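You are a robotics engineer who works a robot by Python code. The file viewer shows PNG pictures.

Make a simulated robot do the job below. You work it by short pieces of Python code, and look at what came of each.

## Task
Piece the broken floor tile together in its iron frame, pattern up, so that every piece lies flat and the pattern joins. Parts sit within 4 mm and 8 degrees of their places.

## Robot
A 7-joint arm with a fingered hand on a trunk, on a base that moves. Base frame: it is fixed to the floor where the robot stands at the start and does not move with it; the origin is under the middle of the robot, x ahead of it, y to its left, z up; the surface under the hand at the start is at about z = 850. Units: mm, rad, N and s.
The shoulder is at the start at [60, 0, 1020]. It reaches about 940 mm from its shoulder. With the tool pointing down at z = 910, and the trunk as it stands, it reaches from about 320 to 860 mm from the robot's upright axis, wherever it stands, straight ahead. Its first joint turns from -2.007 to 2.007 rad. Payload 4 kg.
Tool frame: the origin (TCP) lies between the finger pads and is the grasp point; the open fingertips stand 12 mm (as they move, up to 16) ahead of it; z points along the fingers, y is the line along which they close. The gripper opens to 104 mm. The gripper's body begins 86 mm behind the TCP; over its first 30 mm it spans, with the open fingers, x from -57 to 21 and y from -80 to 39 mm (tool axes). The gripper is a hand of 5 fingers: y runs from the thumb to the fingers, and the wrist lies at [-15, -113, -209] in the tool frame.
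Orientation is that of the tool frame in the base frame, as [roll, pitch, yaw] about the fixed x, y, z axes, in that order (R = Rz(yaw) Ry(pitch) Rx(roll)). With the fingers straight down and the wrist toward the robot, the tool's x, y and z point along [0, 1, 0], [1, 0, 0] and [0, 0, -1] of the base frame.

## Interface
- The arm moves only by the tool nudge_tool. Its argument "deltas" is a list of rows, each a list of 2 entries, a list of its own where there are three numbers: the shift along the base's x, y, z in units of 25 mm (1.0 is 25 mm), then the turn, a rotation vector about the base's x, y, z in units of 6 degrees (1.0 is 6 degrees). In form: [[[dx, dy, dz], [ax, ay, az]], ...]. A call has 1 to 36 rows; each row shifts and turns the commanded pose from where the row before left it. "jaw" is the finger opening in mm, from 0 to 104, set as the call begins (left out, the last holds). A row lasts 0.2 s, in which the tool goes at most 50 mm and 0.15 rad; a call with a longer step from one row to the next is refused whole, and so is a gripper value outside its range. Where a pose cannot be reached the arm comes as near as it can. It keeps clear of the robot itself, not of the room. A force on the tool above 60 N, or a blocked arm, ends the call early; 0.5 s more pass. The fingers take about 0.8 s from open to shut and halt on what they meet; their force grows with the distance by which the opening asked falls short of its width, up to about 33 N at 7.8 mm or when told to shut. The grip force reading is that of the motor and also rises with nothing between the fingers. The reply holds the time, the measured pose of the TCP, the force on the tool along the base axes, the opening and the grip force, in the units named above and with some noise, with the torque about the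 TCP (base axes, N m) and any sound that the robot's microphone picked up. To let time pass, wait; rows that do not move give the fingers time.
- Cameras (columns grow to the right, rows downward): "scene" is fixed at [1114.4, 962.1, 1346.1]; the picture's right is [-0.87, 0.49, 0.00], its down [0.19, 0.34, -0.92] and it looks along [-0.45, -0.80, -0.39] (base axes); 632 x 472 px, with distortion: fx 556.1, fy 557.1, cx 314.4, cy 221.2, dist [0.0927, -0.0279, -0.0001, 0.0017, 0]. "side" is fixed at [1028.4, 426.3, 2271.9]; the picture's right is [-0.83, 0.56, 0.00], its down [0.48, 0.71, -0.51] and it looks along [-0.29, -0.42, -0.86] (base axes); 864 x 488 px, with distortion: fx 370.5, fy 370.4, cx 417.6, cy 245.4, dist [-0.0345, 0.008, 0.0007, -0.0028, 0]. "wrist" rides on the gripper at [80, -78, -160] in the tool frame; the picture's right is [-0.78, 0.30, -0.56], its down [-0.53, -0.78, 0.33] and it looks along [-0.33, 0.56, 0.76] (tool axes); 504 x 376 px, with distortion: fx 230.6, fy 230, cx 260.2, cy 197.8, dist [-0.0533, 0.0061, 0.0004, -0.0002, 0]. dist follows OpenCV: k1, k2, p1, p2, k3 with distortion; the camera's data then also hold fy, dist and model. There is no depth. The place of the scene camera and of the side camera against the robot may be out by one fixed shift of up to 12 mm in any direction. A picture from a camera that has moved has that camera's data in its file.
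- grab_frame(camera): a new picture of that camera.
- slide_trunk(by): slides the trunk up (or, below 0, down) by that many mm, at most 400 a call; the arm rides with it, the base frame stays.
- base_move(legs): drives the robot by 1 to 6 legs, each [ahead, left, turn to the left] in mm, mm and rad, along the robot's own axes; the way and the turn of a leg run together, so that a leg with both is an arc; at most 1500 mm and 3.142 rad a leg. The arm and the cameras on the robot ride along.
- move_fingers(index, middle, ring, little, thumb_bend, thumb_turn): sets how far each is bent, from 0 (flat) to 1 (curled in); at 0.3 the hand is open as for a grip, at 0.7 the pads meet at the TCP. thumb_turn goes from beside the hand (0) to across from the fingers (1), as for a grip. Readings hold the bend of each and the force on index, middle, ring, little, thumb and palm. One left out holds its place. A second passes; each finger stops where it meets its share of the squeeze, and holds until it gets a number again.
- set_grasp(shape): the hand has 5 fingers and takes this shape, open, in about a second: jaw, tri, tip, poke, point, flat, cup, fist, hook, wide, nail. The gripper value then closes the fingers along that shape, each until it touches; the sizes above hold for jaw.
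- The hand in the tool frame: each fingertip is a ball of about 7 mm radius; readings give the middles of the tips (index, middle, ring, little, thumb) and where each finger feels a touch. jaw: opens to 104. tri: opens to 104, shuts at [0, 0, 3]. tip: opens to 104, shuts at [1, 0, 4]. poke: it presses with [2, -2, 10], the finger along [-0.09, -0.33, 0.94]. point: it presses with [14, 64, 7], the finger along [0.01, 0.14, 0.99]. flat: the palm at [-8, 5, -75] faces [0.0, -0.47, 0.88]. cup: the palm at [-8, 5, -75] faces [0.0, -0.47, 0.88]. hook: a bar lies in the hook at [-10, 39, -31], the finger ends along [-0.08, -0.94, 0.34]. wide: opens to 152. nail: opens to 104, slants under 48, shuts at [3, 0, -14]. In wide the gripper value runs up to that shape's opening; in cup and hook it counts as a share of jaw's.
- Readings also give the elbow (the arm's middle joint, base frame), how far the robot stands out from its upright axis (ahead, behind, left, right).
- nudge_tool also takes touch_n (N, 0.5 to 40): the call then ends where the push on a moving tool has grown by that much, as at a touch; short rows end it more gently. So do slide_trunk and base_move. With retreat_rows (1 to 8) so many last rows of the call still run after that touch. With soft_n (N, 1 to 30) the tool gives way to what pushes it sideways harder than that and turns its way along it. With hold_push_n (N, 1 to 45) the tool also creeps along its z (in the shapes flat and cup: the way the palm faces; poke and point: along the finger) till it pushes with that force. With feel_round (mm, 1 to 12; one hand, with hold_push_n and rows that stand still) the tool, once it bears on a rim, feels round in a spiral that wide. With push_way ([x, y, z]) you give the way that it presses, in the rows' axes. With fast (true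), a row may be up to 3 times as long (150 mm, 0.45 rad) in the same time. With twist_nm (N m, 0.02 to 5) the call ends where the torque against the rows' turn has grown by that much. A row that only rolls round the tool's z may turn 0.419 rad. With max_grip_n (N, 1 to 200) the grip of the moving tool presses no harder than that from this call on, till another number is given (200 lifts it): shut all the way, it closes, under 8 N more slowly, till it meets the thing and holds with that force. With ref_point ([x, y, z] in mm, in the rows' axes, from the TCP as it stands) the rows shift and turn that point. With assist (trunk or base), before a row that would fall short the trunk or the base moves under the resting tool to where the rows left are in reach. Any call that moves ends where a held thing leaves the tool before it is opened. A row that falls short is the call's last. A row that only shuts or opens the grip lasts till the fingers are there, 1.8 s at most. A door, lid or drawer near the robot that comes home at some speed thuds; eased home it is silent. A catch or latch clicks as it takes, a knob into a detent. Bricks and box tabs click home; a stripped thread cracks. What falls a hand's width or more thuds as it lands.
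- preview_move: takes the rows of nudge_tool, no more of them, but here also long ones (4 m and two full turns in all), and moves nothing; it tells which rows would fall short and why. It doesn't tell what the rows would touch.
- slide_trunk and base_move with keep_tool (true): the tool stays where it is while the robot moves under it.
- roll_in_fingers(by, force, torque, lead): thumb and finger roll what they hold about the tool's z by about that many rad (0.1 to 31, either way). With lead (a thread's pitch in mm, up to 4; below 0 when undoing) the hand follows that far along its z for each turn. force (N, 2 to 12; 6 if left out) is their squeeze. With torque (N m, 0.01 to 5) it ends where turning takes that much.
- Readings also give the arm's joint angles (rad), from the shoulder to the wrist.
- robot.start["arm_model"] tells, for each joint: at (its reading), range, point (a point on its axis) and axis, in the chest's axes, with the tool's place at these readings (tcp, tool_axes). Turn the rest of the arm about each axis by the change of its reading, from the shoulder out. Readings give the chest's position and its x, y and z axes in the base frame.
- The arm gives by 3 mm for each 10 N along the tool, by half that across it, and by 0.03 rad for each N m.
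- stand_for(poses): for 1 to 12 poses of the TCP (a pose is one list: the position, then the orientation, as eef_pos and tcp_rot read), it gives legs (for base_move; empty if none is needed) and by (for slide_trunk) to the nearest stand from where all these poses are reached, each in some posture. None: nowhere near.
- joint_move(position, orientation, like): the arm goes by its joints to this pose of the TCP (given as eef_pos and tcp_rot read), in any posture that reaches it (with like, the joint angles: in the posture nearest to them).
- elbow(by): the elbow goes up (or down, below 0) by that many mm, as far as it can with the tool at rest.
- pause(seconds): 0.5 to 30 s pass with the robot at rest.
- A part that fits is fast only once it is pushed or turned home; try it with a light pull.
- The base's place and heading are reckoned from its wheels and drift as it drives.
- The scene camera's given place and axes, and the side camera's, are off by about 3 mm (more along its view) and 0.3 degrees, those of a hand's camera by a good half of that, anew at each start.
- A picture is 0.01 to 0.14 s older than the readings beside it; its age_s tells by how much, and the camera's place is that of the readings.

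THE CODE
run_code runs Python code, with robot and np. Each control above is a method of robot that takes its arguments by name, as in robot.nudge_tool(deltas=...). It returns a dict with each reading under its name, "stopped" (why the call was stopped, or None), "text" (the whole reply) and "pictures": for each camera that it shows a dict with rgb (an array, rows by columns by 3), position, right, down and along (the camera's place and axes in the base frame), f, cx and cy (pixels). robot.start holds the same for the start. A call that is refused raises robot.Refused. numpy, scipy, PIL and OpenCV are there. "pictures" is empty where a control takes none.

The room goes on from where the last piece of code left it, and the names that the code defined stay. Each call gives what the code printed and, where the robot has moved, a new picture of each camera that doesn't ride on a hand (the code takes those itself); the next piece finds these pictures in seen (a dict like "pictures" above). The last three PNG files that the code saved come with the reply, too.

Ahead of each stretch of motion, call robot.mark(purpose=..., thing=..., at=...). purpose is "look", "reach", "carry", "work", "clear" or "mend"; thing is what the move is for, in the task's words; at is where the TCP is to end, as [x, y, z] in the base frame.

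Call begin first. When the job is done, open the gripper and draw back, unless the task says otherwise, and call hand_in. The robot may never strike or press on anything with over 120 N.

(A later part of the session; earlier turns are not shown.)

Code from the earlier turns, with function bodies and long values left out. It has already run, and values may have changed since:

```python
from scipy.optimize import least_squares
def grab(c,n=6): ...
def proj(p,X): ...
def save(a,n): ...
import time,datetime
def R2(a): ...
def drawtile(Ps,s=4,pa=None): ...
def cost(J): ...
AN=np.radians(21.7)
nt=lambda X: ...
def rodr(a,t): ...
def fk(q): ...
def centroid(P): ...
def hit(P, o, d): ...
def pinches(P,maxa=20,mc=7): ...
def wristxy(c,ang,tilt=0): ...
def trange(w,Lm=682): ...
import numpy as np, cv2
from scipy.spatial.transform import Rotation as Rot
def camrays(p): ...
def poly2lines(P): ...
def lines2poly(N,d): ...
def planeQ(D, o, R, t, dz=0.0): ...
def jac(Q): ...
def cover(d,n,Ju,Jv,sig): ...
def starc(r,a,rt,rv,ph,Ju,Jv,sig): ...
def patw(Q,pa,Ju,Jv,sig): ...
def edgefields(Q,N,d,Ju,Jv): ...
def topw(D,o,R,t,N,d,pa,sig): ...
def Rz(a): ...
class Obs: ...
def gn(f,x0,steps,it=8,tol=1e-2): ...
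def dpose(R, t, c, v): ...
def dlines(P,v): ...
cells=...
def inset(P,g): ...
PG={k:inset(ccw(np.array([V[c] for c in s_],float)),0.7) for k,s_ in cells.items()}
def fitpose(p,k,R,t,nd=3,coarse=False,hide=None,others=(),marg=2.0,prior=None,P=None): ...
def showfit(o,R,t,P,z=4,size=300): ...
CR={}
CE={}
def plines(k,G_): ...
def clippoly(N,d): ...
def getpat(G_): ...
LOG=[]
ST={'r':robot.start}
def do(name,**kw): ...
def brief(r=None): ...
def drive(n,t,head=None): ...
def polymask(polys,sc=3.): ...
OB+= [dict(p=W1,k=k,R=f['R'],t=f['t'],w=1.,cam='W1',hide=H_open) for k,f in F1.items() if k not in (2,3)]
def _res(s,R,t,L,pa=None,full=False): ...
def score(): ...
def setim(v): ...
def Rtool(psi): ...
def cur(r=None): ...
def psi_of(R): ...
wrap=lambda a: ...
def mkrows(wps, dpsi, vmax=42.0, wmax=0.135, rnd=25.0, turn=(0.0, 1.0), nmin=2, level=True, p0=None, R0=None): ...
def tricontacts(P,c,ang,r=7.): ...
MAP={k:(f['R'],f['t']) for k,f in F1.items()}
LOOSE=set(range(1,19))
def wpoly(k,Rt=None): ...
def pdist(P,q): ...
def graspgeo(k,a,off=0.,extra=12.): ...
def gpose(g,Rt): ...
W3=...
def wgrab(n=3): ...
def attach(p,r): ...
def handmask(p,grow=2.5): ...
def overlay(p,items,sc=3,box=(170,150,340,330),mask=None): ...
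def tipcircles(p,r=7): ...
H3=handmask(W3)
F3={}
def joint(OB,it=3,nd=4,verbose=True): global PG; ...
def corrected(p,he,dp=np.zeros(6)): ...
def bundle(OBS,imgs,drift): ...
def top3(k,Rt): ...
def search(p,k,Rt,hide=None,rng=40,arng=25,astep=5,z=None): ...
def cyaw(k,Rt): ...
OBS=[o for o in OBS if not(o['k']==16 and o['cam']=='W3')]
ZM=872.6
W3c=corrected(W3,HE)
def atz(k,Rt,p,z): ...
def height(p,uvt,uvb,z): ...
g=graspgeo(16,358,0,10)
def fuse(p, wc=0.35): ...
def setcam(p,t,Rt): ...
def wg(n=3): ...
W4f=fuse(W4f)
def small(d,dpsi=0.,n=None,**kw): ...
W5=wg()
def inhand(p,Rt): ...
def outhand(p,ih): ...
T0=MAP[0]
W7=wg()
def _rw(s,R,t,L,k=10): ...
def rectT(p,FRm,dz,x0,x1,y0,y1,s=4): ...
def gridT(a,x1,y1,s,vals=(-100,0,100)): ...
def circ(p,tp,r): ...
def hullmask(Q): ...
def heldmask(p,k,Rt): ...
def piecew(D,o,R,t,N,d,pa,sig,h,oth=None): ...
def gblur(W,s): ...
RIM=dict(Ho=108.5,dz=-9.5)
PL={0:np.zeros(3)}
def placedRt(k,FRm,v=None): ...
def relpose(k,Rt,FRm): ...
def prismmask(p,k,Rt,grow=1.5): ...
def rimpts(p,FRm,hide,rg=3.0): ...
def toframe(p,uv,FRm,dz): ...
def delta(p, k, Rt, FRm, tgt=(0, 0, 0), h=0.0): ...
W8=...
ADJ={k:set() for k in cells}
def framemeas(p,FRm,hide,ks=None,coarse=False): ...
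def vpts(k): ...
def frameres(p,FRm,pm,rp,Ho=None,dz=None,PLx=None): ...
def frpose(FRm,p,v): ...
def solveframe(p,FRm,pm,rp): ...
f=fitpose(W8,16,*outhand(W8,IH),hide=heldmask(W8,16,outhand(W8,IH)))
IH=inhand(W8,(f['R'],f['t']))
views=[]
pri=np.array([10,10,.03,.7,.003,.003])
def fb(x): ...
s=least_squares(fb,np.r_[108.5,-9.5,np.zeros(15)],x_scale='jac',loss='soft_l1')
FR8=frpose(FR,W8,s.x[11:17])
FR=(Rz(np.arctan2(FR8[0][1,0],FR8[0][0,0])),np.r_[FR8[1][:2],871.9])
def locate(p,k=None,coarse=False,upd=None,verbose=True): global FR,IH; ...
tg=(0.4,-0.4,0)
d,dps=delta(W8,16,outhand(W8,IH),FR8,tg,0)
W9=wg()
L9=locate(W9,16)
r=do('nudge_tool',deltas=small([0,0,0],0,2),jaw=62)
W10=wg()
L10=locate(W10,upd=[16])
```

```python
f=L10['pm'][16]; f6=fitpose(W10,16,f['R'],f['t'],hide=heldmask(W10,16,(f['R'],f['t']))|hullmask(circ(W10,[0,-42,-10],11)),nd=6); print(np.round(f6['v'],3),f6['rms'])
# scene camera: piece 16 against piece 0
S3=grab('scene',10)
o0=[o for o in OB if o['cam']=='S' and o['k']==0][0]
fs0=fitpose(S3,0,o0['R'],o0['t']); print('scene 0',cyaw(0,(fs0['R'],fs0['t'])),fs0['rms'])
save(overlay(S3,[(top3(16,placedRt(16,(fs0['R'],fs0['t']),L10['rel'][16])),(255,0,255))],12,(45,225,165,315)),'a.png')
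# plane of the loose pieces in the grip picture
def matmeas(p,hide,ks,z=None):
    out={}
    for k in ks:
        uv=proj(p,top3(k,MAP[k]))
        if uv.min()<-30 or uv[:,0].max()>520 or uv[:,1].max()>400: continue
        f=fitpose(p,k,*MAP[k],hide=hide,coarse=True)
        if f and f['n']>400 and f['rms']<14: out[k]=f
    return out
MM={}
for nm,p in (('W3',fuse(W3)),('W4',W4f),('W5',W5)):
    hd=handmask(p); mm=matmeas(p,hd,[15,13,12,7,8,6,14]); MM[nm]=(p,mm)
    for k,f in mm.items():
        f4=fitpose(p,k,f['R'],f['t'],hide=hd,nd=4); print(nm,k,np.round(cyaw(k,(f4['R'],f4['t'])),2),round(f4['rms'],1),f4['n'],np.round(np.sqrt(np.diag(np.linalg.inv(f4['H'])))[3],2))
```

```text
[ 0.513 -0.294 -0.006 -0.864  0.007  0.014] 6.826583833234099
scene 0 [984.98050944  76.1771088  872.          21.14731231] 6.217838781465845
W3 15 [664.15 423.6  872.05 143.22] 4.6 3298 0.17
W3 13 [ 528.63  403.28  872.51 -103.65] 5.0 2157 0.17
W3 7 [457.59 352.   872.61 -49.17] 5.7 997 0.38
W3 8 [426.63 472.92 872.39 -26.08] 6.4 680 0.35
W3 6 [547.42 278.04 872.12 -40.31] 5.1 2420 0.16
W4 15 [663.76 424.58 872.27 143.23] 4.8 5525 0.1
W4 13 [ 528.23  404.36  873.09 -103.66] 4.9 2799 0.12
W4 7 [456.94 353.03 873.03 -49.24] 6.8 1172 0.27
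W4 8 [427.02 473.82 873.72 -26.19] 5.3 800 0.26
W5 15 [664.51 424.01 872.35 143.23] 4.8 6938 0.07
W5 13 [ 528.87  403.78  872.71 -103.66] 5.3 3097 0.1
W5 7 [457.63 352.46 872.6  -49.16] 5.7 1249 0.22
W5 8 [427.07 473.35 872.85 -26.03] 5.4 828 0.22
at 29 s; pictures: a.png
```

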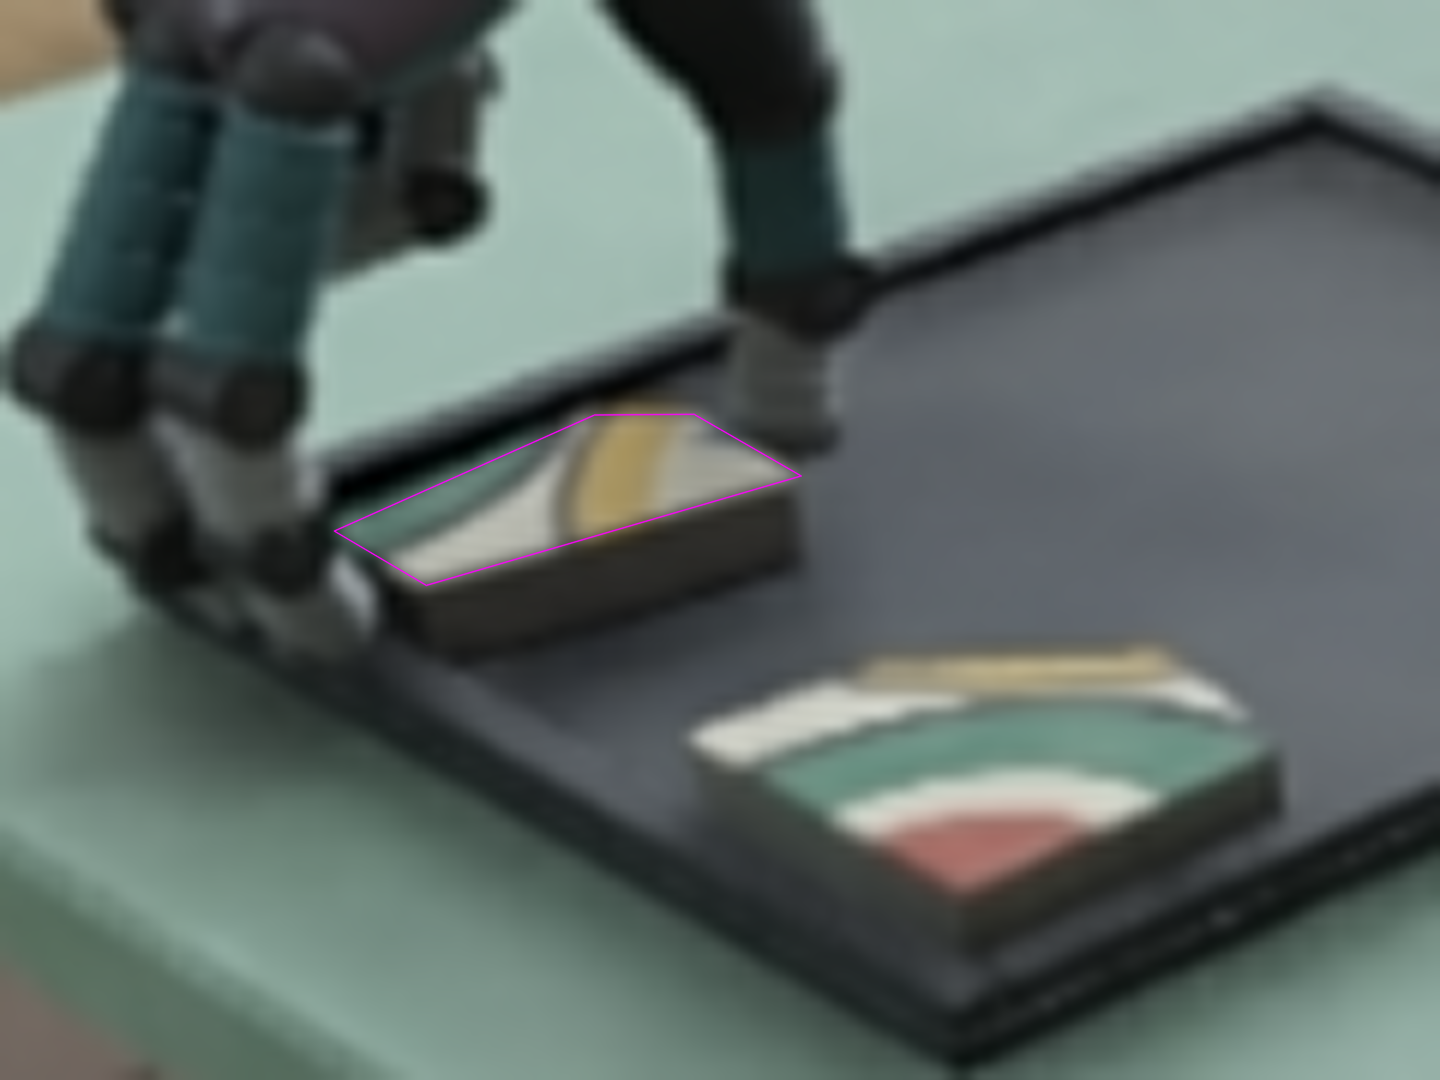

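```python
PL[16]=L10['rel'][16]
for n,kw,r_ in LOG[-9:]:
    print(n,r_['eef_pos'],r_['finger forces'],r_['fingertips'][0],r_['fingertips'][1],r_['fingertips'][4],r_.get('touch'))
for k in (12,7,1,17,13,15,10,14,4,3,18,2,11,9,5,6,8):
    res=[]
    for a in range(0,360,2):
        if 40<a<240 or 300<a<320: continue
        for off in (-4,-2,0,2,4):
            ar=np.radians(a); c=centroid(PG[k])+off*np.array([-np.sin(ar),np.cos(ar)]); ct=tricontacts(PG[k],c,ar)
            sc_=max(abs(x[1]) for x in ct)+max(0,5-min(x[3] for x in ct))*4+abs(off)*1.5
            res.append((sc_,a,off,ct))
    for nm,sel in (('x',lambda a:a<=40 or a>=320),('y',lambda a:240<=a<=300)):
        b=min([x for x in res if sel(x[1])],key=lambda x:x[0]); gg_=graspgeo(k,b[1],b[2],9) if k in LOOSE else None
        print(k,nm,round(b[0],1),b[1],b[2],[(round(x[1]),round(x[3])) for x in b[3]],'w',round(gg_['w']),'clear',round(gg_['clear']))
```

```text
nudge_tool [600.6, 509.7, 889.0] [0.0, 0.0, 0.0, 0.0, 0.0, 0.0] [9.3, 40.2, 3.7] [-10.1, 40.0, 3.5] [0.0, -41.2, 2.8] None
nudge_tool [600.0, 511.0, 875.3] [0.0, 0.0, 0.0, 0.1, 0.0, 0.0] [9.3, 40.2, 3.7] [-7.8, 39.6, 4.3] [0.0, -41.2, 2.8] None
nudge_tool [598.3, 510.1, 871.6] [0.1, 2.9, 0.0, 0.0, 0.1, 0.0] [9.1, 36.0, 4.3] [-9.0, 35.0, 4.5] [-0.7, -36.9, 3.1] [None, [-9.5, 51.5, -1.7], None, None, None]
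nudge_tool [598.8, 511.7, 871.7] [4.7, 4.3, 0.0, 0.2, 8.4, 0.1] [7.6, 31.2, 4.3] [-8.6, 31.1, 4.4] [0.3, -33.5, 2.6] [[8.3, 26.1, 3.9], [-8.3, 26.6, 4.2], None, None, [-0.4, -28.0, 3.6]]
nudge_tool [839.9, 353.8, 947.2] [4.3, 4.0, 0.0, 0.0, 8.4, 0.1] [9.0, 30.6, 4.3] [-8.6, 31.1, 4.4] [0.3, -33.5, 2.6] [[8.9, 26.4, 3.9], [-8.2, 26.6, 4.7], None, None, [0.4, -27.6, 3.0]]
base_move [998.0, -58.4, 948.4] [4.4, 4.6, 0.0, 0.0, 8.9, 0.0] [9.0, 30.6, 4.3] [-8.0, 30.3, 3.2] [0.3, -33.4, 3.1] [[9.2, 25.6, 3.5], [-9.4, 26.2, 3.5], None, None, [1.0, -29.6, 2.6]]
nudge_tool [1031.5, -38.3, 879.0] [4.1, 4.6, 0.1, 0.0, 8.7, 0.0] [9.0, 30.6, 4.3] [-8.0, 30.3, 3.2] [0.8, -33.7, 3.1] [[8.8, 26.0, 3.6], [-8.8, 25.5, 2.9], None, None, [0.2, -29.6, 2.8]]
nudge_tool [1029.0, -39.6, 875.6] [5.6, 4.4, 0.1, 0.0, 8.8, 0.0] [9.0, 30.6, 4.3] [-8.0, 30.3, 3.2] [0.8, -33.7, 3.1] [[9.3, 27.4, 4.9], [-9.5, 27.1, 4.3], None, None, [0.1, -29.0, 3.2]]
nudge_tool [1028.8, -39.7, 875.7] [0.0, 0.1, 0.0, 0.1, 0.1, 0.0] [9.6, 38.1, 4.0] [-9.8, 37.5, 4.3] [-1.2, -39.3, 3.4] None
12 x 2.0 358 0 [(2, 26), (2, 24), (2, 6)] w 52 clear 25
12 y 2.6 262 0 [(-2, 19), (-2, 18), (-3, 8)] w 64 clear 16
7 x 11.2 352 2 [(8, 14), (8, 5), (8, 10)] w 48 clear 44
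7 y 4.2 274 0 [(-4, 14), (-4, 22), (-4, 20)] w 33 clear 23
1 x 10.3 354 0 [(-10, 5), (-10, 9), (-10, 5)] w 47 clear 10
1 y 12.7 278 0 [(-8, 5), (-8, 18), (-12, 18)] w 36 clear 19
17 x 6.0 358 0 [(-6, 12), (-6, 7), (-5, 19)] w 45 clear 32
17 y 8.0 278 0 [(7, 11), (7, 8), (8, 19)] w 41 clear 41
13 x 18.2 334 -2 [(-15, 9), (-15, 9), (-9, 5)] w 62 clear 17
13 y 14.9 270 0 [(-13, 6), (-13, 23), (-15, 9)] w 49 clear 37
15 x 1.2 356 0 [(0, 7), (0, 8), (-1, 16)] w 46 clear 27
15 y 11.0 268 0 [(5, 16), (5, 5), (11, 20)] w 39 clear 48
10 x 13.8 358 4 [(1, 9), (1, 5), (6, 15)] w 40 clear 23
10 y 8.6 282 0 [(8, 11), (8, 17), (9, 11)] w 37 clear 1
14 x 3.0 0 0 [(3, 8), (3, 16), (2, 5)] w 46 clear 36
14 y 12.0 258 0 [(-11, 17), (-11, 16), (-12, 15)] w 32 clear 30
4 x 23.5 340 0 [(3, 12), (-2, 0), (-3, 0)] w 66 clear 4
4 y 19.6 266 0 [(14, 23), (14, 5), (19, 17)] w 48 clear 4
3 x 7.2 4 0 [(-7, 8), (-7, 15), (-7, 19)] w 47 clear 8
3 y 2.3 278 0 [(-2, 10), (-2, 13), (-2, 23)] w 46 clear 14
18 x 0.3 352 0 [(0, 10), (0, 14), (0, 14)] w 47 clear 32
18 y 12.9 264 0 [(-13, 11), (-13, 19), (-12, 14)] w 39 clear 34
2 x 8.3 2 -4 [(2, 5), (2, 7), (1, 14)] w 48 clear 2
2 y 10.0 260 0 [(10, 23), (10, 8), (9, 25)] w 38 clear 9
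11 x 23.1 322 0 [(-3, 6), (-3, 2), (-2, 0)] w 53 clear 9
11 y 6.7 268 -2 [(-1, 5), (-1, 13), (-2, 23)] w 40 clear 3
9 x 10.8 10 0 [(11, 16), (11, 12), (10, 24)] w 44 clear 30
9 y 8.9 276 0 [(7, 21), (7, 14), (9, 17)] w 50 clear 18
5 x 6.0 6 0 [(5, 12), (5, 10), (6, 12)] w 53 clear 18
5 y 7.2 276 0 [(-7, 17), (-7, 21), (-7, 23)] w 33 clear 16
6 x 8.7 358 2 [(-6, 6), (-6, 5), (-2, 14)] w 55 clear 15
6 y 6.2 274 0 [(6, 18), (6, 18), (5, 24)] w 34 clear 25
8 x 1.2 0 0 [(1, 16), (1, 10), (0, 15)] w 53 clear 47
8 y 6.0 276 0 [(-6, 14), (-6, 21), (-4, 26)] w 39 clear 55
at 29 s; pictures: none, as the robot has not moved
```

```python
RIM.update(Ho=108.9,dz=-9.4)
TILT={'a':0.}
def Rtool(psi):
    return np.array([[-np.sin(psi),np.cos(psi),0],[np.cos(psi),np.sin(psi),0],[0,0,-1.]]).T@Rot.from_rotvec([TILT['a'],0,0]).as_matrix()
def shiftmap(R,t):
    for k in LOOSE: MAP[k]=(R@MAP[k][0],R@MAP[k][1]+t)
dR=Rz(np.arctan2(FR[0][1,0],FR[0][0,0])-np.arctan2(T0[0][1,0],T0[0][0,0])); dt=FR[1]-dR@T0[1]; dt[2]=0; print(dt); shiftmap(dR,dt)
def psirel(psi): return wrap(psi-AN)
def runrows(rows,**kw):
    pv=robot.preview_move(deltas=rows[:36])['text']
    if not pv.startswith('every'): print(pv); raise RuntimeError('out of reach')
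    r=do('nudge_tool',deltas=rows[:36],**kw)
    if len(rows)>36 and not r['stopped']: r=do('nudge_tool',deltas=rows[36:])
    return r
NAME=lambda k:f'tile piece {k}'
GZ=2.1
def approach(k,a,off=0.,extra=11.,tilt=-2.,dry=False,hov=24):
    global g
    g=graspgeo(k,a,off,extra); TILT['a']=np.radians(tilt)
    pg,psi=gpose(g,MAP[k]); pg[2]=ZM+GZ; p,R=cur(); dpsi=psirel(psi)-psirel(psi_of(R))
    print('piece',k,'w',round(g['w'],1),'open',round(g['op'],1),'clear',round(g['clear'],1),'turn',round(np.degrees(dpsi)),'yaw',round(np.degrees(psirel(psi))))
    zt=ZM+52; dv=pg-p; dv[2]=0; u=dv/np.linalg.norm(dv)
    wps=[np.r_[p[:2],zt],np.r_[pg[:2],zt],pg+[0,0,hov]]; Lt=(zt-p[2])+np.linalg.norm(dv)+zt-pg[2]-hov
    rows=mkrows(wps,dpsi,turn=(22/Lt,1-10/Lt),rnd=32,vmax=40)
    # first rows rise straight and gently
    if dry:
        print(robot.preview_move(deltas=mkrows(wps[:2]+[pg],dpsi,turn=(22/Lt,.92),rnd=32,vmax=46,wmax=.148))['text']); return
    robot.mark(purpose='reach',thing=NAME(k),at=pg.tolist())
    r=runrows(rows,jaw=round(max(g['op'],ST['r']['finger_gap']) if False else g['op'],1)); return r
def planez(p,hide,ks,prior=None,sp=0.5):
    zs=[(ZM if prior is None else prior,sp)]
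    for k in ks:
        f4=fitpose(p,k,*MAP[k],hide=hide,nd=4)
        if f4 and f4['n']>900 and f4['rms']<11:
            c=cyaw(k,(f4['R'],f4['t'])); zs.append((c[2],float(np.hypot(0.15,np.hypot(3*np.sqrt(np.linalg.inv(f4['H'])[3,3]),0.002*np.linalg.norm(c[:2]-p['tcp'][:2]))))))
    z=np.array(zs); return float((z[:,0]/z[:,1]**2).sum()/(1/z[:,1]**2).sum()),np.round(z,2).tolist()
def visible(p,k,hide):
    uv=proj(p,top3(k,MAP[k]))
    if uv.min()<-900: return 0
    m=hullmask(uv); return (m&~hide).sum() if (m&~hide).sum()>0.55*cv2.contourArea(uv.astype(np.float32)) else 0
def lookmat(k):
    p=wg(); hd=handmask(p); old=cyaw(k,MAP[k])
    Rt,s=search(p,k,MAP[k],hd,rng=36,arng=20,z=ZM); f=fitpose(p,k,*Rt,hide=hd,coarse=True); MAP[k]=(f['R'],f['t']); new=cyaw(k,MAP[k]); dd=new-old; dd[3]=(dd[3]+180)%360-180
    print('found',k,'match',round(s,2),'rms',round(f['rms'],1),'moved',np.round(dd,1))
    vs=[]
    for j in LOOSE:
        if j!=k and visible(p,j,hd)>350:
            Rt,s2=search(p,j,MAP[j],hd,rng=14,arng=10,z=ZM); f2=fitpose(p,j,*Rt,hide=hd,coarse=True)
            if f2 and f2['rms']<12 and s2>.8:
                d2=cyaw(j,(f2['R'],f2['t']))-cyaw(j,MAP[j]); MAP[j]=(f2['R'],f2['t']); vs.append((j,np.round(d2[:2],1).tolist())); NEWOBS.append(dict(p=p,k=j,R=f2['R'],t=f2['t'],hide=hd,nd=4,n=f2['n']))
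            else: print('  poor fit',j,round(s2,2),f2 and round(f2['rms'],1))
    NEWOBS.append(dict(p=p,k=k,R=f['R'],t=f['t'],hide=hd,nd=3,n=f['n']))
    z,zs=planez(p,hd,[k]+[v[0] for v in vs]); print(' others',vs,'\n plane',round(z,2),zs)
    return dict(p=p,hd=hd,z=z,vs=[v[0] for v in vs],ok=(s>.85 and f['rms']<12),moved=dd)
NEWOBS=[]
approach(12,358,-1.5,dry=True)
```

```text
[ 0.06918826 -9.94301384  0.        ]
piece 12 w 52.4 open 64.0 clear 23.3 turn 154 yaw 151
every row is in reach
fingertips at the last pose, as now bent (base frame): [[585.0, 306.0, 871.0], [587.0, 324.0, 871.0], [636.0, 334.0, 930.0], [638.0, 344.0, 936.0], [663.0, 306.0, 870.0]]
at 29 s; pictures: scene, side
```

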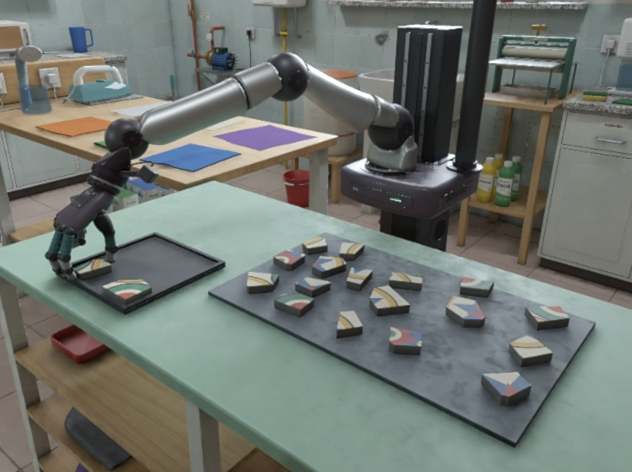

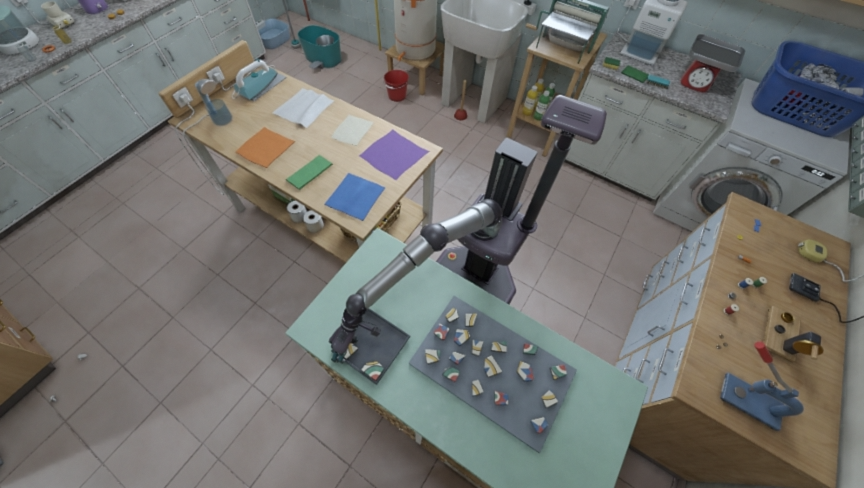

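```python
def mkrows(wps,dpsi,vmax=42.,wmax=0.14,rnd=25.,turn=(0.,1.),level=True,v0=11.,v1=9.):
    p,R=cur(); pts=[p]+[np.array(w,float) for w in wps]; dense=[pts[0]]
    for i in range(1,len(pts)-1):
        a,b,c=pts[i-1],pts[i],pts[i+1]; l1,l2=np.linalg.norm(b-a)+1e-6,np.linalg.norm(c-b)+1e-6
        q0=b+(a-b)*min(rnd/l1,.55 if i==1 else .5); q1=b+(c-b)*min(rnd/l2,.8 if i==len(pts)-2 else .5)
        dense+=[(1-s)**2*q0+2*s*(1-s)*b+s*s*q1 for s in np.linspace(0,1,9)]
    dense=np.array(dense+[pts[-1]]); S=np.r_[0,np.cumsum(np.linalg.norm(np.diff(dense,axis=0),axis=1)+1e-9)]; L=S[-1]
    u=np.linspace(0,1,600); Pd=np.stack([np.interp(u*L,S,dense[:,j]) for j in range(3)],1)
    A=np.clip((u-turn[0])/(turn[1]-turn[0]),0,1)*dpsi; um=(u[1:]+u[:-1])/2*L
    v=np.minimum(vmax,np.minimum(v0+0.55*um,v1+0.55*(L-um)))
    cst=np.r_[0,np.cumsum(np.maximum(np.diff(u)*L/v,np.abs(np.diff(A))/wmax))]; T=cst[-1]; n=max(1,int(np.ceil(T)))
    uu=np.interp(np.linspace(0,T,n+1),cst,u); Pq=np.stack([np.interp(uu,u,Pd[:,j]) for j in range(3)],1); Aq=np.interp(uu,u,A)
    tilt=Rot.from_matrix(Rtool(psi_of(R))@R.T).as_rotvec() if level else np.zeros(3)
    return [[((Pq[i+1]-Pq[i])/25).tolist(),(np.degrees(np.array([0,0,Aq[i+1]-Aq[i]])+Rz(Aq[i])@tilt/n)/6).tolist()] for i in range(n)]
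r=approach(12,358,-1.5,extra=13); brief()
LM=lookmat(12)
def showpick(LM,k): 
    p=LM['p']; return overlay(p,tipcircles(p)+[(top3(j,MAP[j]),(255,0,255)) for j in LOOSE],4,(100,110,340,350))
save(showpick(LM,12),'a.png')
```

```text
piece 12 w 52.4 open 66.0 clear 22.4 turn 154 yaw 151
{'time': 34.4, 'eef_pos': [624.5, 310.1, 898.1], 'tcp_rot': [3.11, 0.006, -1.692], 'contact_force': [0.1, -0.8, 0.3], 'finger_gap': 65.7, 'grasp_force': 0.0, 'finger forces': [0.0, 0.1, 0.0, 0.0, 0.0, 0.1], 'joint angles': [-0.258, 1.208, 0.623, 0.576, 0.016, 1.777, -2.049], 'robot x, y, heading': [214.4, -184.7, 0.364], 'chest position': [218.3, -183.8, 1020.9]}
found 12 match 0.73 rms 5.5 moved [-0.3  5.2 -0.  -0.6]
 others [(2, [-1.5, 4.2]), (4, [-1.1, 3.9]), (5, [-1.0, 4.6]), (6, [-0.9, 5.3]), (7, [-1.1, 6.3]), (10, [-0.3, 3.5]), (14, [0.7, 3.9]), (15, [0.8, 5.6])] 
 plane 872.63 [[872.6, 0.5], [873.76, 0.82], [872.61, 0.53], [872.82, 0.42], [870.4, 0.64], [873.14, 0.63], [872.52, 0.43], [874.19, 1.1], [874.1, 1.14]]
at 34 s; pictures: scene, side, a.png
```

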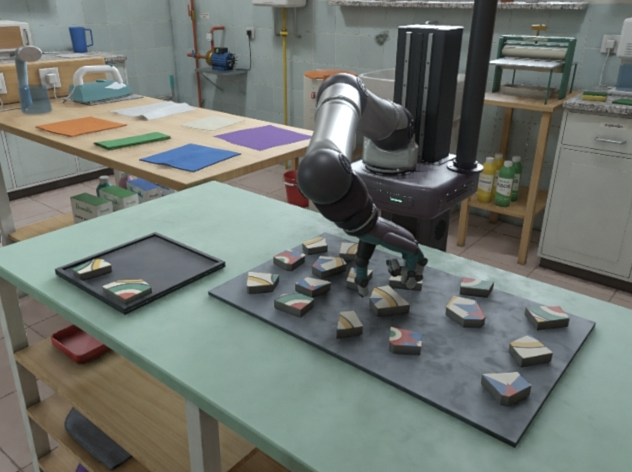

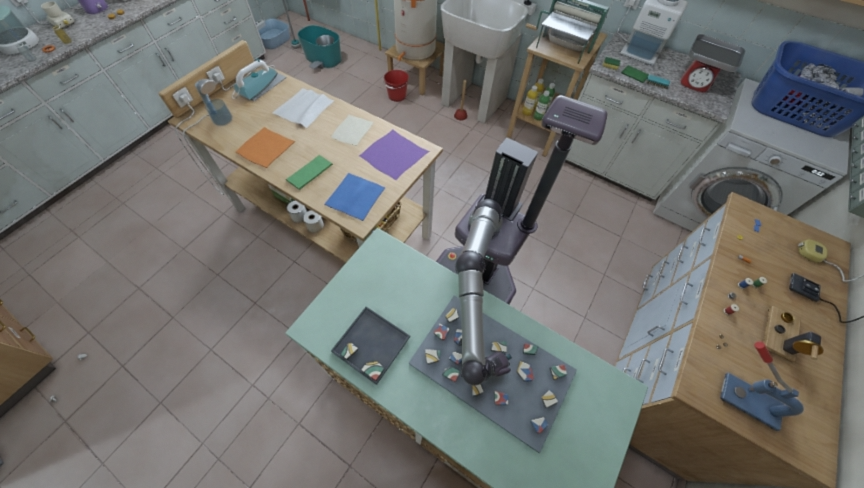

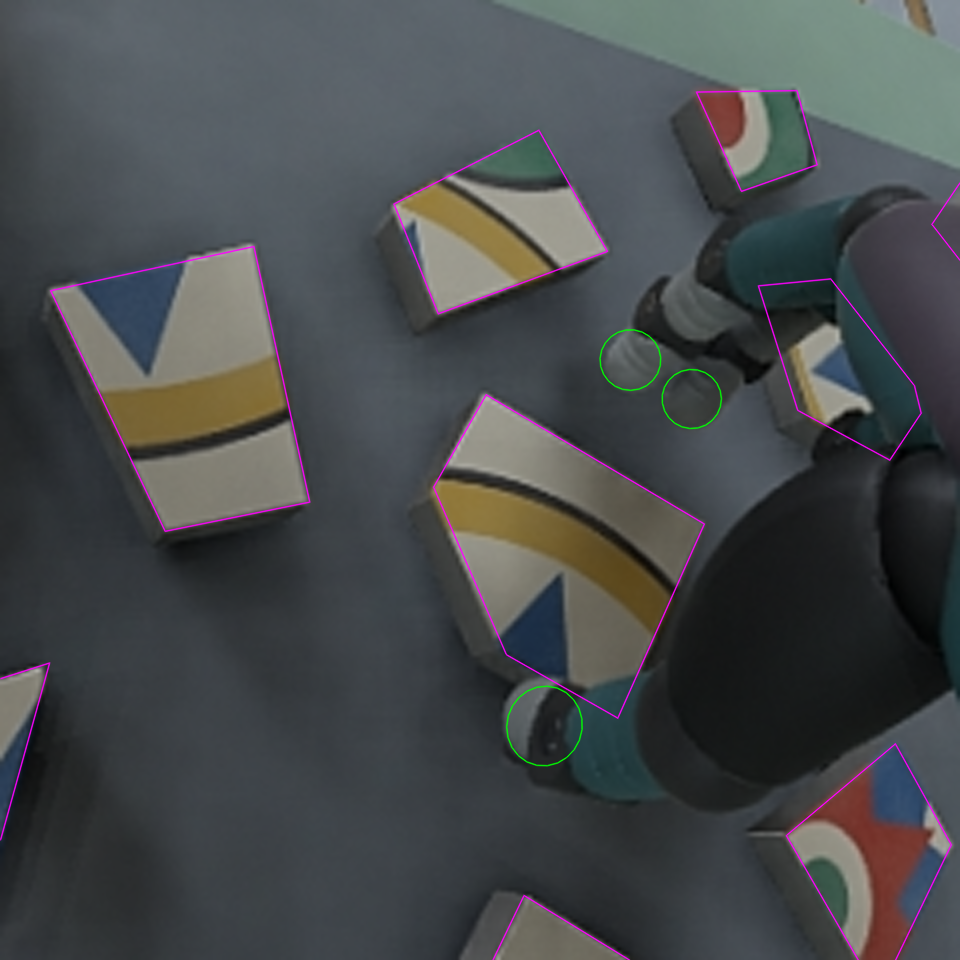

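```python
def rigid2(A,B):
    a,b=A-A.mean(0),B-B.mean(0); th=np.arctan2((a[:,0]*b[:,1]-a[:,1]*b[:,0]).sum(),(a*b).sum()); return Rz(th),np.r_[B.mean(0)-R2(th)@A.mean(0),0]
mv={12:[-0.3,5.2],2:[-1.5,4.2],4:[-1.1,3.9],5:[-1.0,4.6],6:[-0.9,5.3],7:[-1.1,6.3],10:[-0.3,3.5],14:[0.7,3.9],15:[0.8,5.6]}
B=np.array([cyaw(j,MAP[j])[:2] for j in mv]); dR,dt=rigid2(B-np.array(list(mv.values())),B)
for j in LOOSE-set(mv): MAP[j]=(dR@MAP[j][0],dR@MAP[j][1]+dt)
def grasp(k,LM,force=7.,dz=0.):
    global IH,g
    p=LM['p']; Rt=atz(k,MAP[k],p,LM['z']); pg,psi=gpose(g,Rt); d=pg+[0,0,GZ+dz]-p['tcp']; dps=wrap(psi-psi_of(p['Rt'])); print('descend',np.round(d,1),round(np.degrees(dps),1))
    robot.mark(purpose='reach',thing=NAME(k),at=(p['tcp']+d).tolist())
    n1=max(1,int(np.ceil(max(np.hypot(*d[:2])/9,abs(dps)/.12)))); z1=-max(0,min(-d[2]-15,9))
    r=do('nudge_tool',deltas=small([d[0],d[1],z1],dps,n1)+small([0,0,d[2]-z1],0,3),touch_n=3)
    if r['stopped']: brief(); print(r.get('touch')); return None
    return close(k,LM,force)
def close(k,LM,force=7.):
    global IH
    r=do('nudge_tool',deltas=small([0,0,0],0,1),jaw=0,max_grip_n=force)
    print({x:r.get(x) for x in ('eef_pos','finger_gap','grasp_force','finger forces','mean force','touch')},[r['fingertips'][i] for i in (0,1,4)])
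    p=wg(); hd=handmask(p); vs=[]
    f=fitpose(p,k,*MAP[k],hide=heldmask(p,k,MAP[k]),coarse=True); sh=cyaw(k,(f['R'],f['t']))-cyaw(k,MAP[k])
    for j in LM['vs']:
        if visible(p,j,hd)>900:
            f2=fitpose(p,j,*MAP[j],hide=hd,coarse=True)
            if f2 and f2['rms']<11: MAP[j]=(f2['R'],f2['t']); vs.append(j)
    z,zs=planez(p,hd,vs,prior=0.5*(ZM+LM['z']),sp=0.4)
    Rt=atz(k,(f['R'],f['t']),p,z); f=fitpose(p,k,*Rt,hide=heldmask(p,k,Rt)); Rt=(f['R'],f['t']); IH=inhand(p,Rt)
    print(' at grip moved',np.round(sh,1),'rms',round(f['rms'],1),'plane',round(z,2),zs,'TCP over top',round(p['tcp'][2]-z,2))
    return dict(p=p,Rt=Rt,z=z,ok=f['rms']<13 and min(r['finger forces'][i] for i in (0,1,4))>0.8)
LG=grasp(12,LM)
if LG: save(overlay(LG['p'],[(top3(12,LG['Rt']),(255,0,255))],7,(190,170,310,320)),'a.png')
```

```text
descend [  0.8   4.7 -23.2] -0.5
{'eef_pos': [624.2, 313.7, 875.2], 'finger_gap': 47.2, 'grasp_force': 7.0, 'finger forces': [3.4, 3.2, 0.0, 0.0, 6.6, 0.0], 'mean force': [-0.02, -0.09, 0.2], 'touch': [[8.0, 24.7, 4.3], [-8.6, 24.7, 2.5], None, None, [0.6, -27.8, 2.9]]} [[7.7, 29.7, 4.3], [-8.9, 29.7, 4.0], [-0.3, -32.5, 2.3]]
 at grip moved [-0.2 -0.   0.  -0.5] rms 5.8 plane 872.14 [[872.62, 0.4], [872.21, 0.51], [872.3, 0.39], [870.36, 0.54], [872.44, 0.51], [871.97, 0.44], [873.49, 0.91]] TCP over top 3.38
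at 38 s; pictures: scene, side, a.png
```

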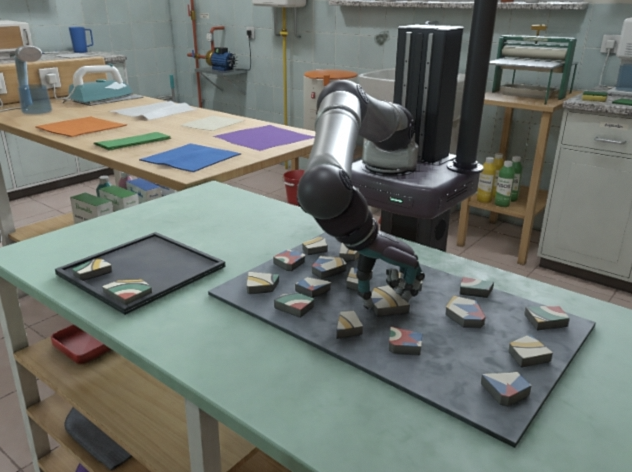

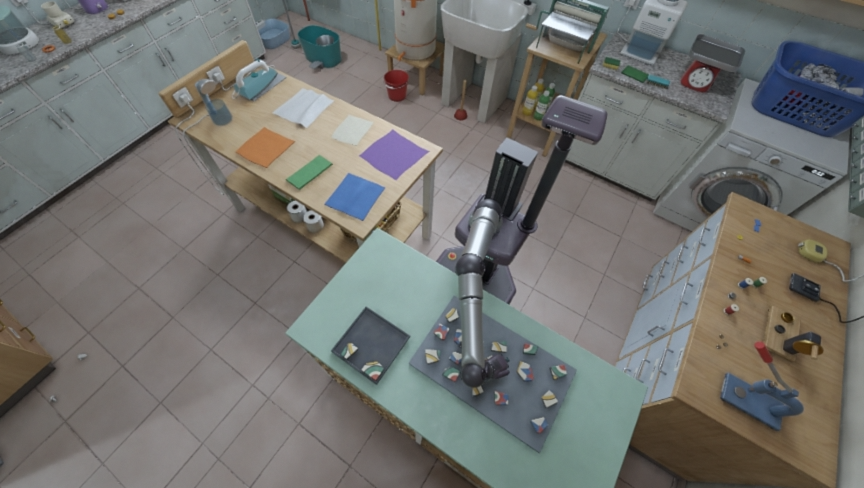

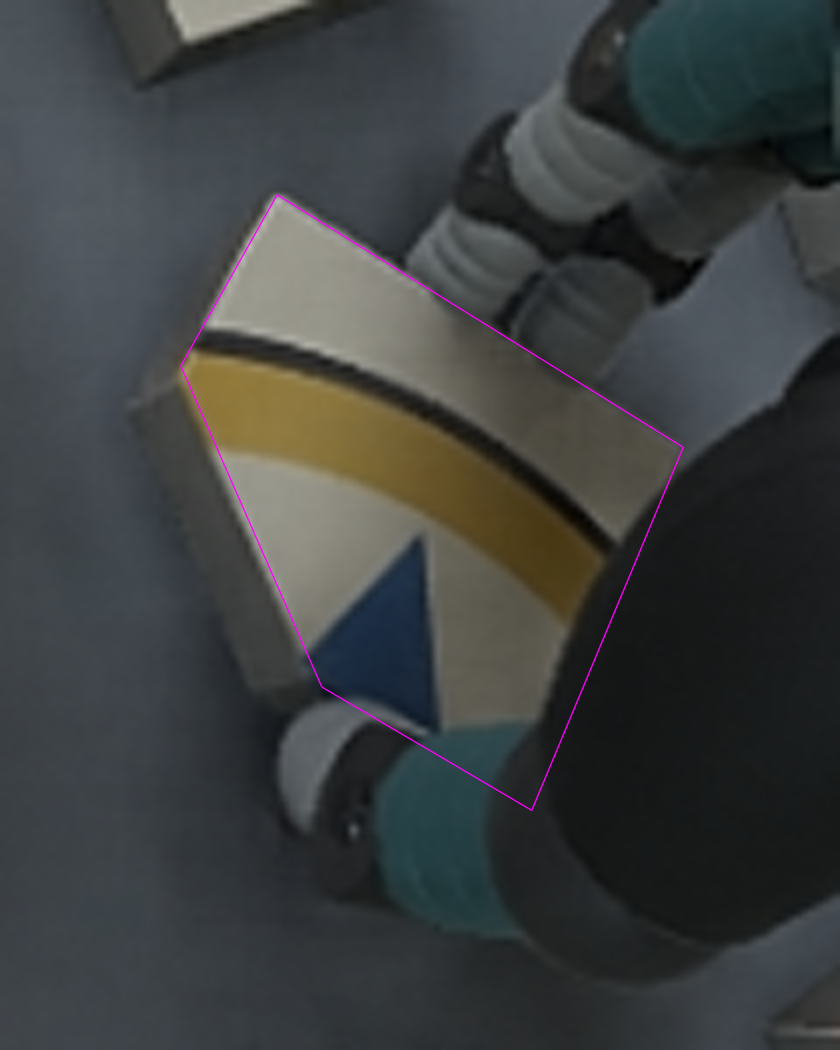

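```python
for o in OBS:
    if o['cam']=='W3': o['nd']=4
OBS+=[dict(p=W4f,k=k,R=f['R'],t=f['t'],hide=handmask(W4f),nd=4,cam='W4') for k,f in MM['W4'][1].items()]
OBS+=[dict(p=W8,k=0,R=views[1][1][0]['R'],t=views[1][1][0]['t'],hide=views[1][3],nd=3,cam='f'),dict(p=W3c,k=16,R=F3[16]['R'],t=F3[16]['t'],hide=H3,nd=3,cam='W3')]
def refit(it=2):
    global OBS
    for o in NEWOBS: o['cam']='n'; o['nd']=3
    OBS+=NEWOBS; NEWOBS.clear()
    for o in OBS:
        if 'n' not in o: o['n']=Obs(o['p'],PG[o['k']],o['R'],o['t'],2.,o.get('hide')).n
    use=[]
    for k in cells: use+=sorted([o for o in OBS if o['k']==k],key=lambda o:-o['n'])[:3]
    old={k:v.copy() for k,v in PG.items()}; sd=joint(use,it)
    print({k:round(float(max(np.abs(pdist(old[k],q)) for q in PG[k])),2) for k in PG})
t0_=time.time(); refit(); print(time.time()-t0_)
save(drawtile(PG),'b.png')
p=LG['p']; z=872.35; Rt=atz(12,LG['Rt'],p,z); f=fitpose(p,12,*Rt,hide=heldmask(p,12,Rt)); IH=inhand(p,(f['R'],f['t']))
pt,_=gpose(g,FR); robot.mark(purpose='carry',thing=NAME(12),at=(pt+[0,0,3]).tolist())
r=do('nudge_tool',deltas=small([0,0,10],0,2)); print({x:r.get(x) for x in ('eef_pos','finger_gap','finger forces','contact_force','touch')})
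p=wg(); Rt=outhand(p,IH); f=fitpose(p,12,*Rt,hide=heldmask(p,12,Rt)); print(p['Rt'].T@np.r_[f['v'][:2],0],f['v'][2],f['rms'])
f=fitpose(p,12,*Rt,hide=heldmask(p,12,Rt),nd=6); print(np.round(f['v'],3))
p0=LG['p']; Rt=outhand(p0,IH); f=fitpose(p0,12,*Rt,hide=heldmask(p0,12,Rt),nd=6); print(np.round(f['v'],3))
```

```text
6.6 0.32 1.0 99.54
6.43 0.16 1.06 99.53
{0: 0.31, 1: 0.46, 2: 0.14, 3: 0.1, 4: 0.35, 5: 0.46, 6: 0.21, 7: 0.07, 8: 0.11, 9: 0.08, 10: 0.27, 11: 0.06, 12: 0.07, 13: 0.31, 14: 0.22, 15: 0.54, 16: 0.19, 17: 0.24, 18: 0.33}
20.28814959526062
{'eef_pos': [626.3, 314.4, 885.0], 'finger_gap': 47.1, 'finger forces': [3.4, 3.2, 0.0, 0.1, 6.5, 0.1], 'contact_force': [0.5, 0.5, -1.1], 'touch': [[8.2, 24.3, 3.7], [-8.8, 24.6, 2.4], None, None, [-0.1, -27.4, 3.1]]}
[ 0.20721142 -0.12413905 -0.00488966] 0.016700391488410037 5.558079596707841
[ 1.184 -0.906 -0.01   2.011  0.043 -0.012]
[ 1.055 -0.864 -0.013  1.987  0.02  -0.007]
at 39 s; pictures: scene, side, b.png
```

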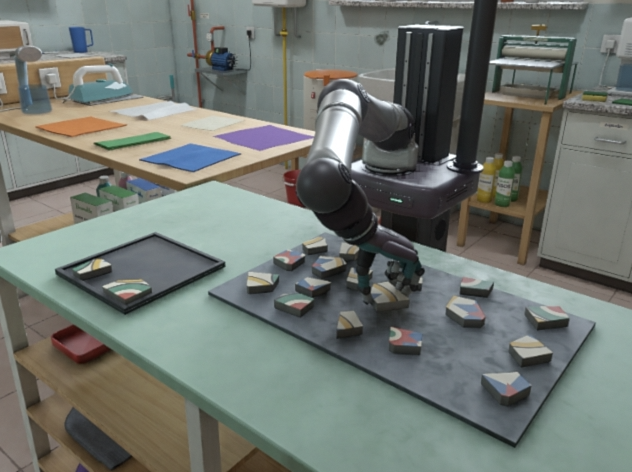

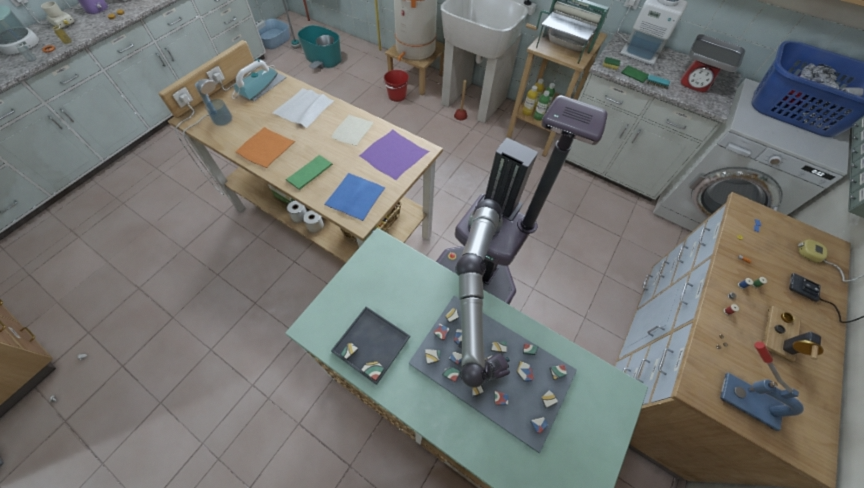

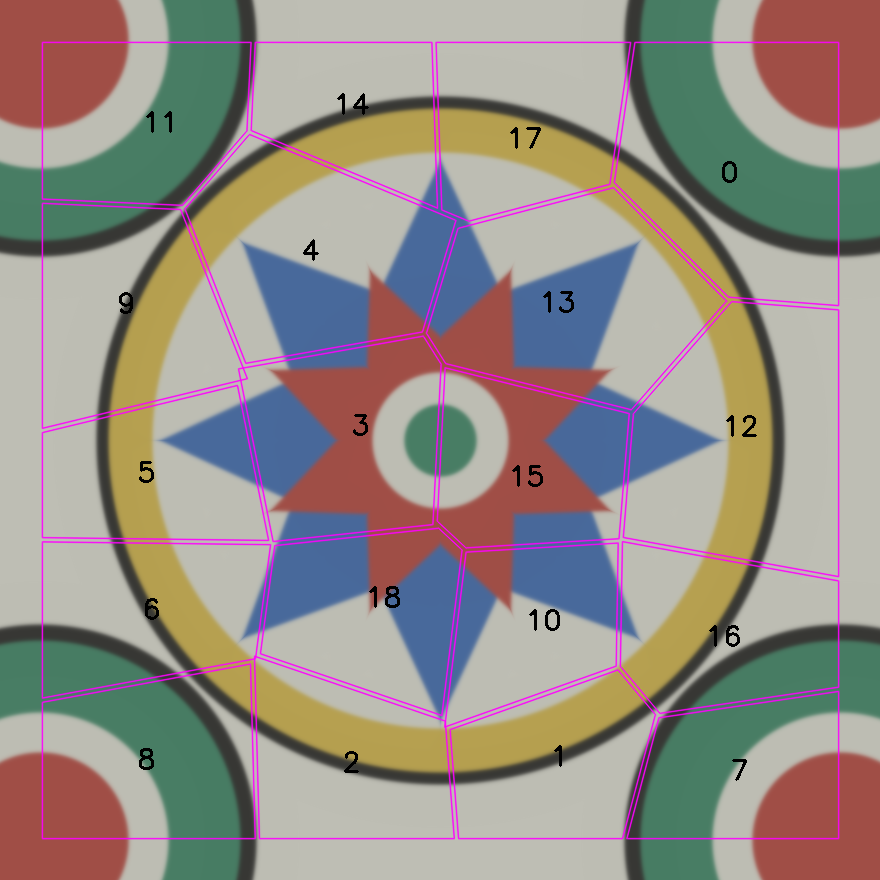

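```python
def toolnow():
    t,R=cur(); return dict(tcp=t,Rt=R)
def carry(k,tg,h=19.):
    q=toolnow(); Rt=outhand(q,IH); d,dps=delta(q,k,Rt,FR,tg,h); p,R=cur()
    dps=psirel(psi_of(R)+dps)-psirel(psi_of(R)); e=p+d; zt=ZM+50
    print('carry turn',round(np.degrees(dps)),'to yaw',round(np.degrees(psirel(psi_of(R)+dps))))
    Lt=(zt-p[2])+np.linalg.norm(d[:2])+zt-e[2]
    robot.mark(purpose='carry',thing=NAME(k),at=(e-[0,0,h]).tolist())
    return runrows(mkrows([np.r_[p[:2],zt],np.r_[e[:2],zt],e],dps,turn=(max(24-(p[2]-ZM-3),2)/Lt,1-12/Lt),rnd=32,vmax=40,level=False,v1=7))
def fitheld(p,k,coarse=False):
    Rt=outhand(p,IH); f=fitpose(p,k,*Rt,hide=heldmask(p,k,Rt),coarse=coarse); R1=(f['R'],f['t'])
    Rt0=outhand(p,IH); c=np.r_[centroid(PG[k]),0]; v,_=relpose(k,R1,Rt0)
    f=fitpose(p,k,*R1,hide=heldmask(p,k,R1),nd=6,prior=[5,5,.1,.08,.007,.007]); return f
def locate(p,k=None,coarse=False,upd=None,verbose=True):
    global IHN
    hd=handmask(p); out={}
    if k is not None:
        f=fitheld(p,k,coarse); Rt=(f['R'],f['t']); ih=inhand(p,Rt); c=np.r_[centroid(PG[k]),0]
        if verbose: print(' in hand moved',np.round(ih[0]@c+ih[1]-IH[0]@c-IH[1],2),'turned',np.round(np.degrees(Rot.from_matrix(ih[0]@IH[0].T).as_rotvec()),1),'rms',round(f['rms'],1))
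        hd=hd|prismmask(p,k,Rt,2); out['held']=f
    def visfrac(j):
        uv=proj(p,top3(j,placedRt(j,FR)))
        return 0 if uv.min()<-900 else (hullmask(uv)&~hd).sum()
    vs=sorted([j for j in PL if visfrac(j)>300],key=lambda j:-visfrac(j))
    pm,h=framemeas(p,FR,hd,ks=[j for j in vs if j not in (upd or [])][:3] or vs[:3],coarse=True); FRp,s=solveframe(p,FR,pm,[])
    pm,h=framemeas(p,FRp,hd,ks=[j for j in vs if j not in (upd or [])] or vs)
    if upd and any(j in vs for j in upd): pm.update(framemeas(p,FRp,hd,ks=[j for j in upd if j in vs],coarse=True)[0])
    rp=rimpts(p,FRp,h)
    for j in (upd or []):
        if j in pm: pm[j]['loose']=30
    FRp,s=solveframe(p,FR,pm,rp); rel={}
    for j,f in pm.items():
        uv=proj(p,vpts(j)@f['R'].T+f['t']); Q=toframe(p,uv,FRp,0); A=vpts(j)[:,:2]; c=centroid(PG[j])
        a,b=A-A.mean(0),Q-Q.mean(0); th=np.arctan2((a[:,0]*b[:,1]-a[:,1]*b[:,0]).sum(),(a*b).sum())
        rel[j]=np.r_[Q.mean(0)+R2(th)@(c-A.mean(0))-c,th]
    if verbose:
        print(' frame fit',np.round(s.x[[0,1,3]],2),np.round(s.x[[2,4,5]],4),'rim pts',len(rp),'res',round(float(np.sqrt(np.mean(s.fun**2))),2))
        print(' placed','; '.join(f"{j}: {v[0]:.1f} {v[1]:.1f} {np.degrees(v[2]):.1f}d (e{pm[j]['rms']:.0f} v{pm[j]['vis']:.1f})" for j,v in rel.items()))
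    out.update(FR=FRp,pm=pm,rel=rel,hd=hd,x=s.x,p=p)
    if k is not None:
        v,h_=relpose(k,Rt,FRp); out.update(v=v,h=h_,Rt=Rt)
        if verbose: print(' held at',np.round(v[:2],2),round(np.degrees(v[2]),2),'h',round(h_,2))
    return out
def accept(L,minvis=.55):
    for j,v in L['rel'].items():
        if L['pm'][j]['vis']>minvis and L['pm'][j]['rms']<14: PL[j]=v.copy()
def tpoly(k,v):
    c=centroid(PG[k]); return (PG[k]-c)@R2(v[2]).T+c+v[:2]
def sep(A,B):
    def one(A,B):
        N,d=poly2lines(A); return (B@N.T-d).min(0).max()
    return max(one(A,B),one(B,A))
def gaps(k,v):
    A=tpoly(k,np.array(v,float)); o={j:round(float(sep(A,tpoly(j,PL[j]))),1) for j in PL if j!=k and sep(A,tpoly(j,PL[j]))<6}
    for nm,x in (('far',A[:,0].max()),('near',-A[:,0].min()),('left',A[:,1].max()),('right',-A[:,1].min())):
        if x>95: o[nm]=round(float(100.8-x),1)
    return o
def showplace(L,k,tg=None,sc=5,box=(110,130,330,340)):
    it=[(top3(j,placedRt(j,L['FR'],L['rel'].get(j))),(255,0,255)) for j in PL]
    if 'Rt' in L: it.append((top3(k,L['Rt']),(0,255,255)))
    return overlay(L['p'],it,sc,box)
tg=(-0.2,-0.9,0); r=carry(12,tg); brief()
L=locate(wg(),12); accept(L); print(gaps(12,L['v']),gaps(12,tg)); save(showplace(L,12),'a.png')
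```

```text
carry turn -153 to yaw -2
{'time': 44.2, 'eef_pos': [1012.8, 4.1, 894.2], 'tcp_rot': [3.113, 0.005, 1.915], 'contact_force': [1.5, 1.0, -1.1], 'finger_gap': 47.2, 'grasp_force': 7.3, 'finger forces': [3.4, 3.2, 0.0, 0.1, 6.5, 0.0], 'joint angles': [0.147, 1.047, -0.096, 0.794, 0.288, 0.642, -0.323], 'robot x, y, heading': [214.4, -184.7, 0.364], 'chest position': [218.7, -185.3, 1019.6]}
 in hand moved [-0.01 -0.21  0.  ] turned [ 0.5 -1.  -0.4] rms 6.4
 frame fit [-1.07  0.66  0.32] [-0.0021  0.0016  0.0026] rim pts 41 res 0.32
 placed 0: 0.0 -0.1 0.1d (e6 v1.0)
 held at [-0.62 -2.42] 0.32 h 19.21
{0: 3.4, 16: -0.0, 'far': 1.7} {0: 1.9, 16: 1.7, 'far': 1.5}
at 44 s; pictures: scene, side, a.png
```

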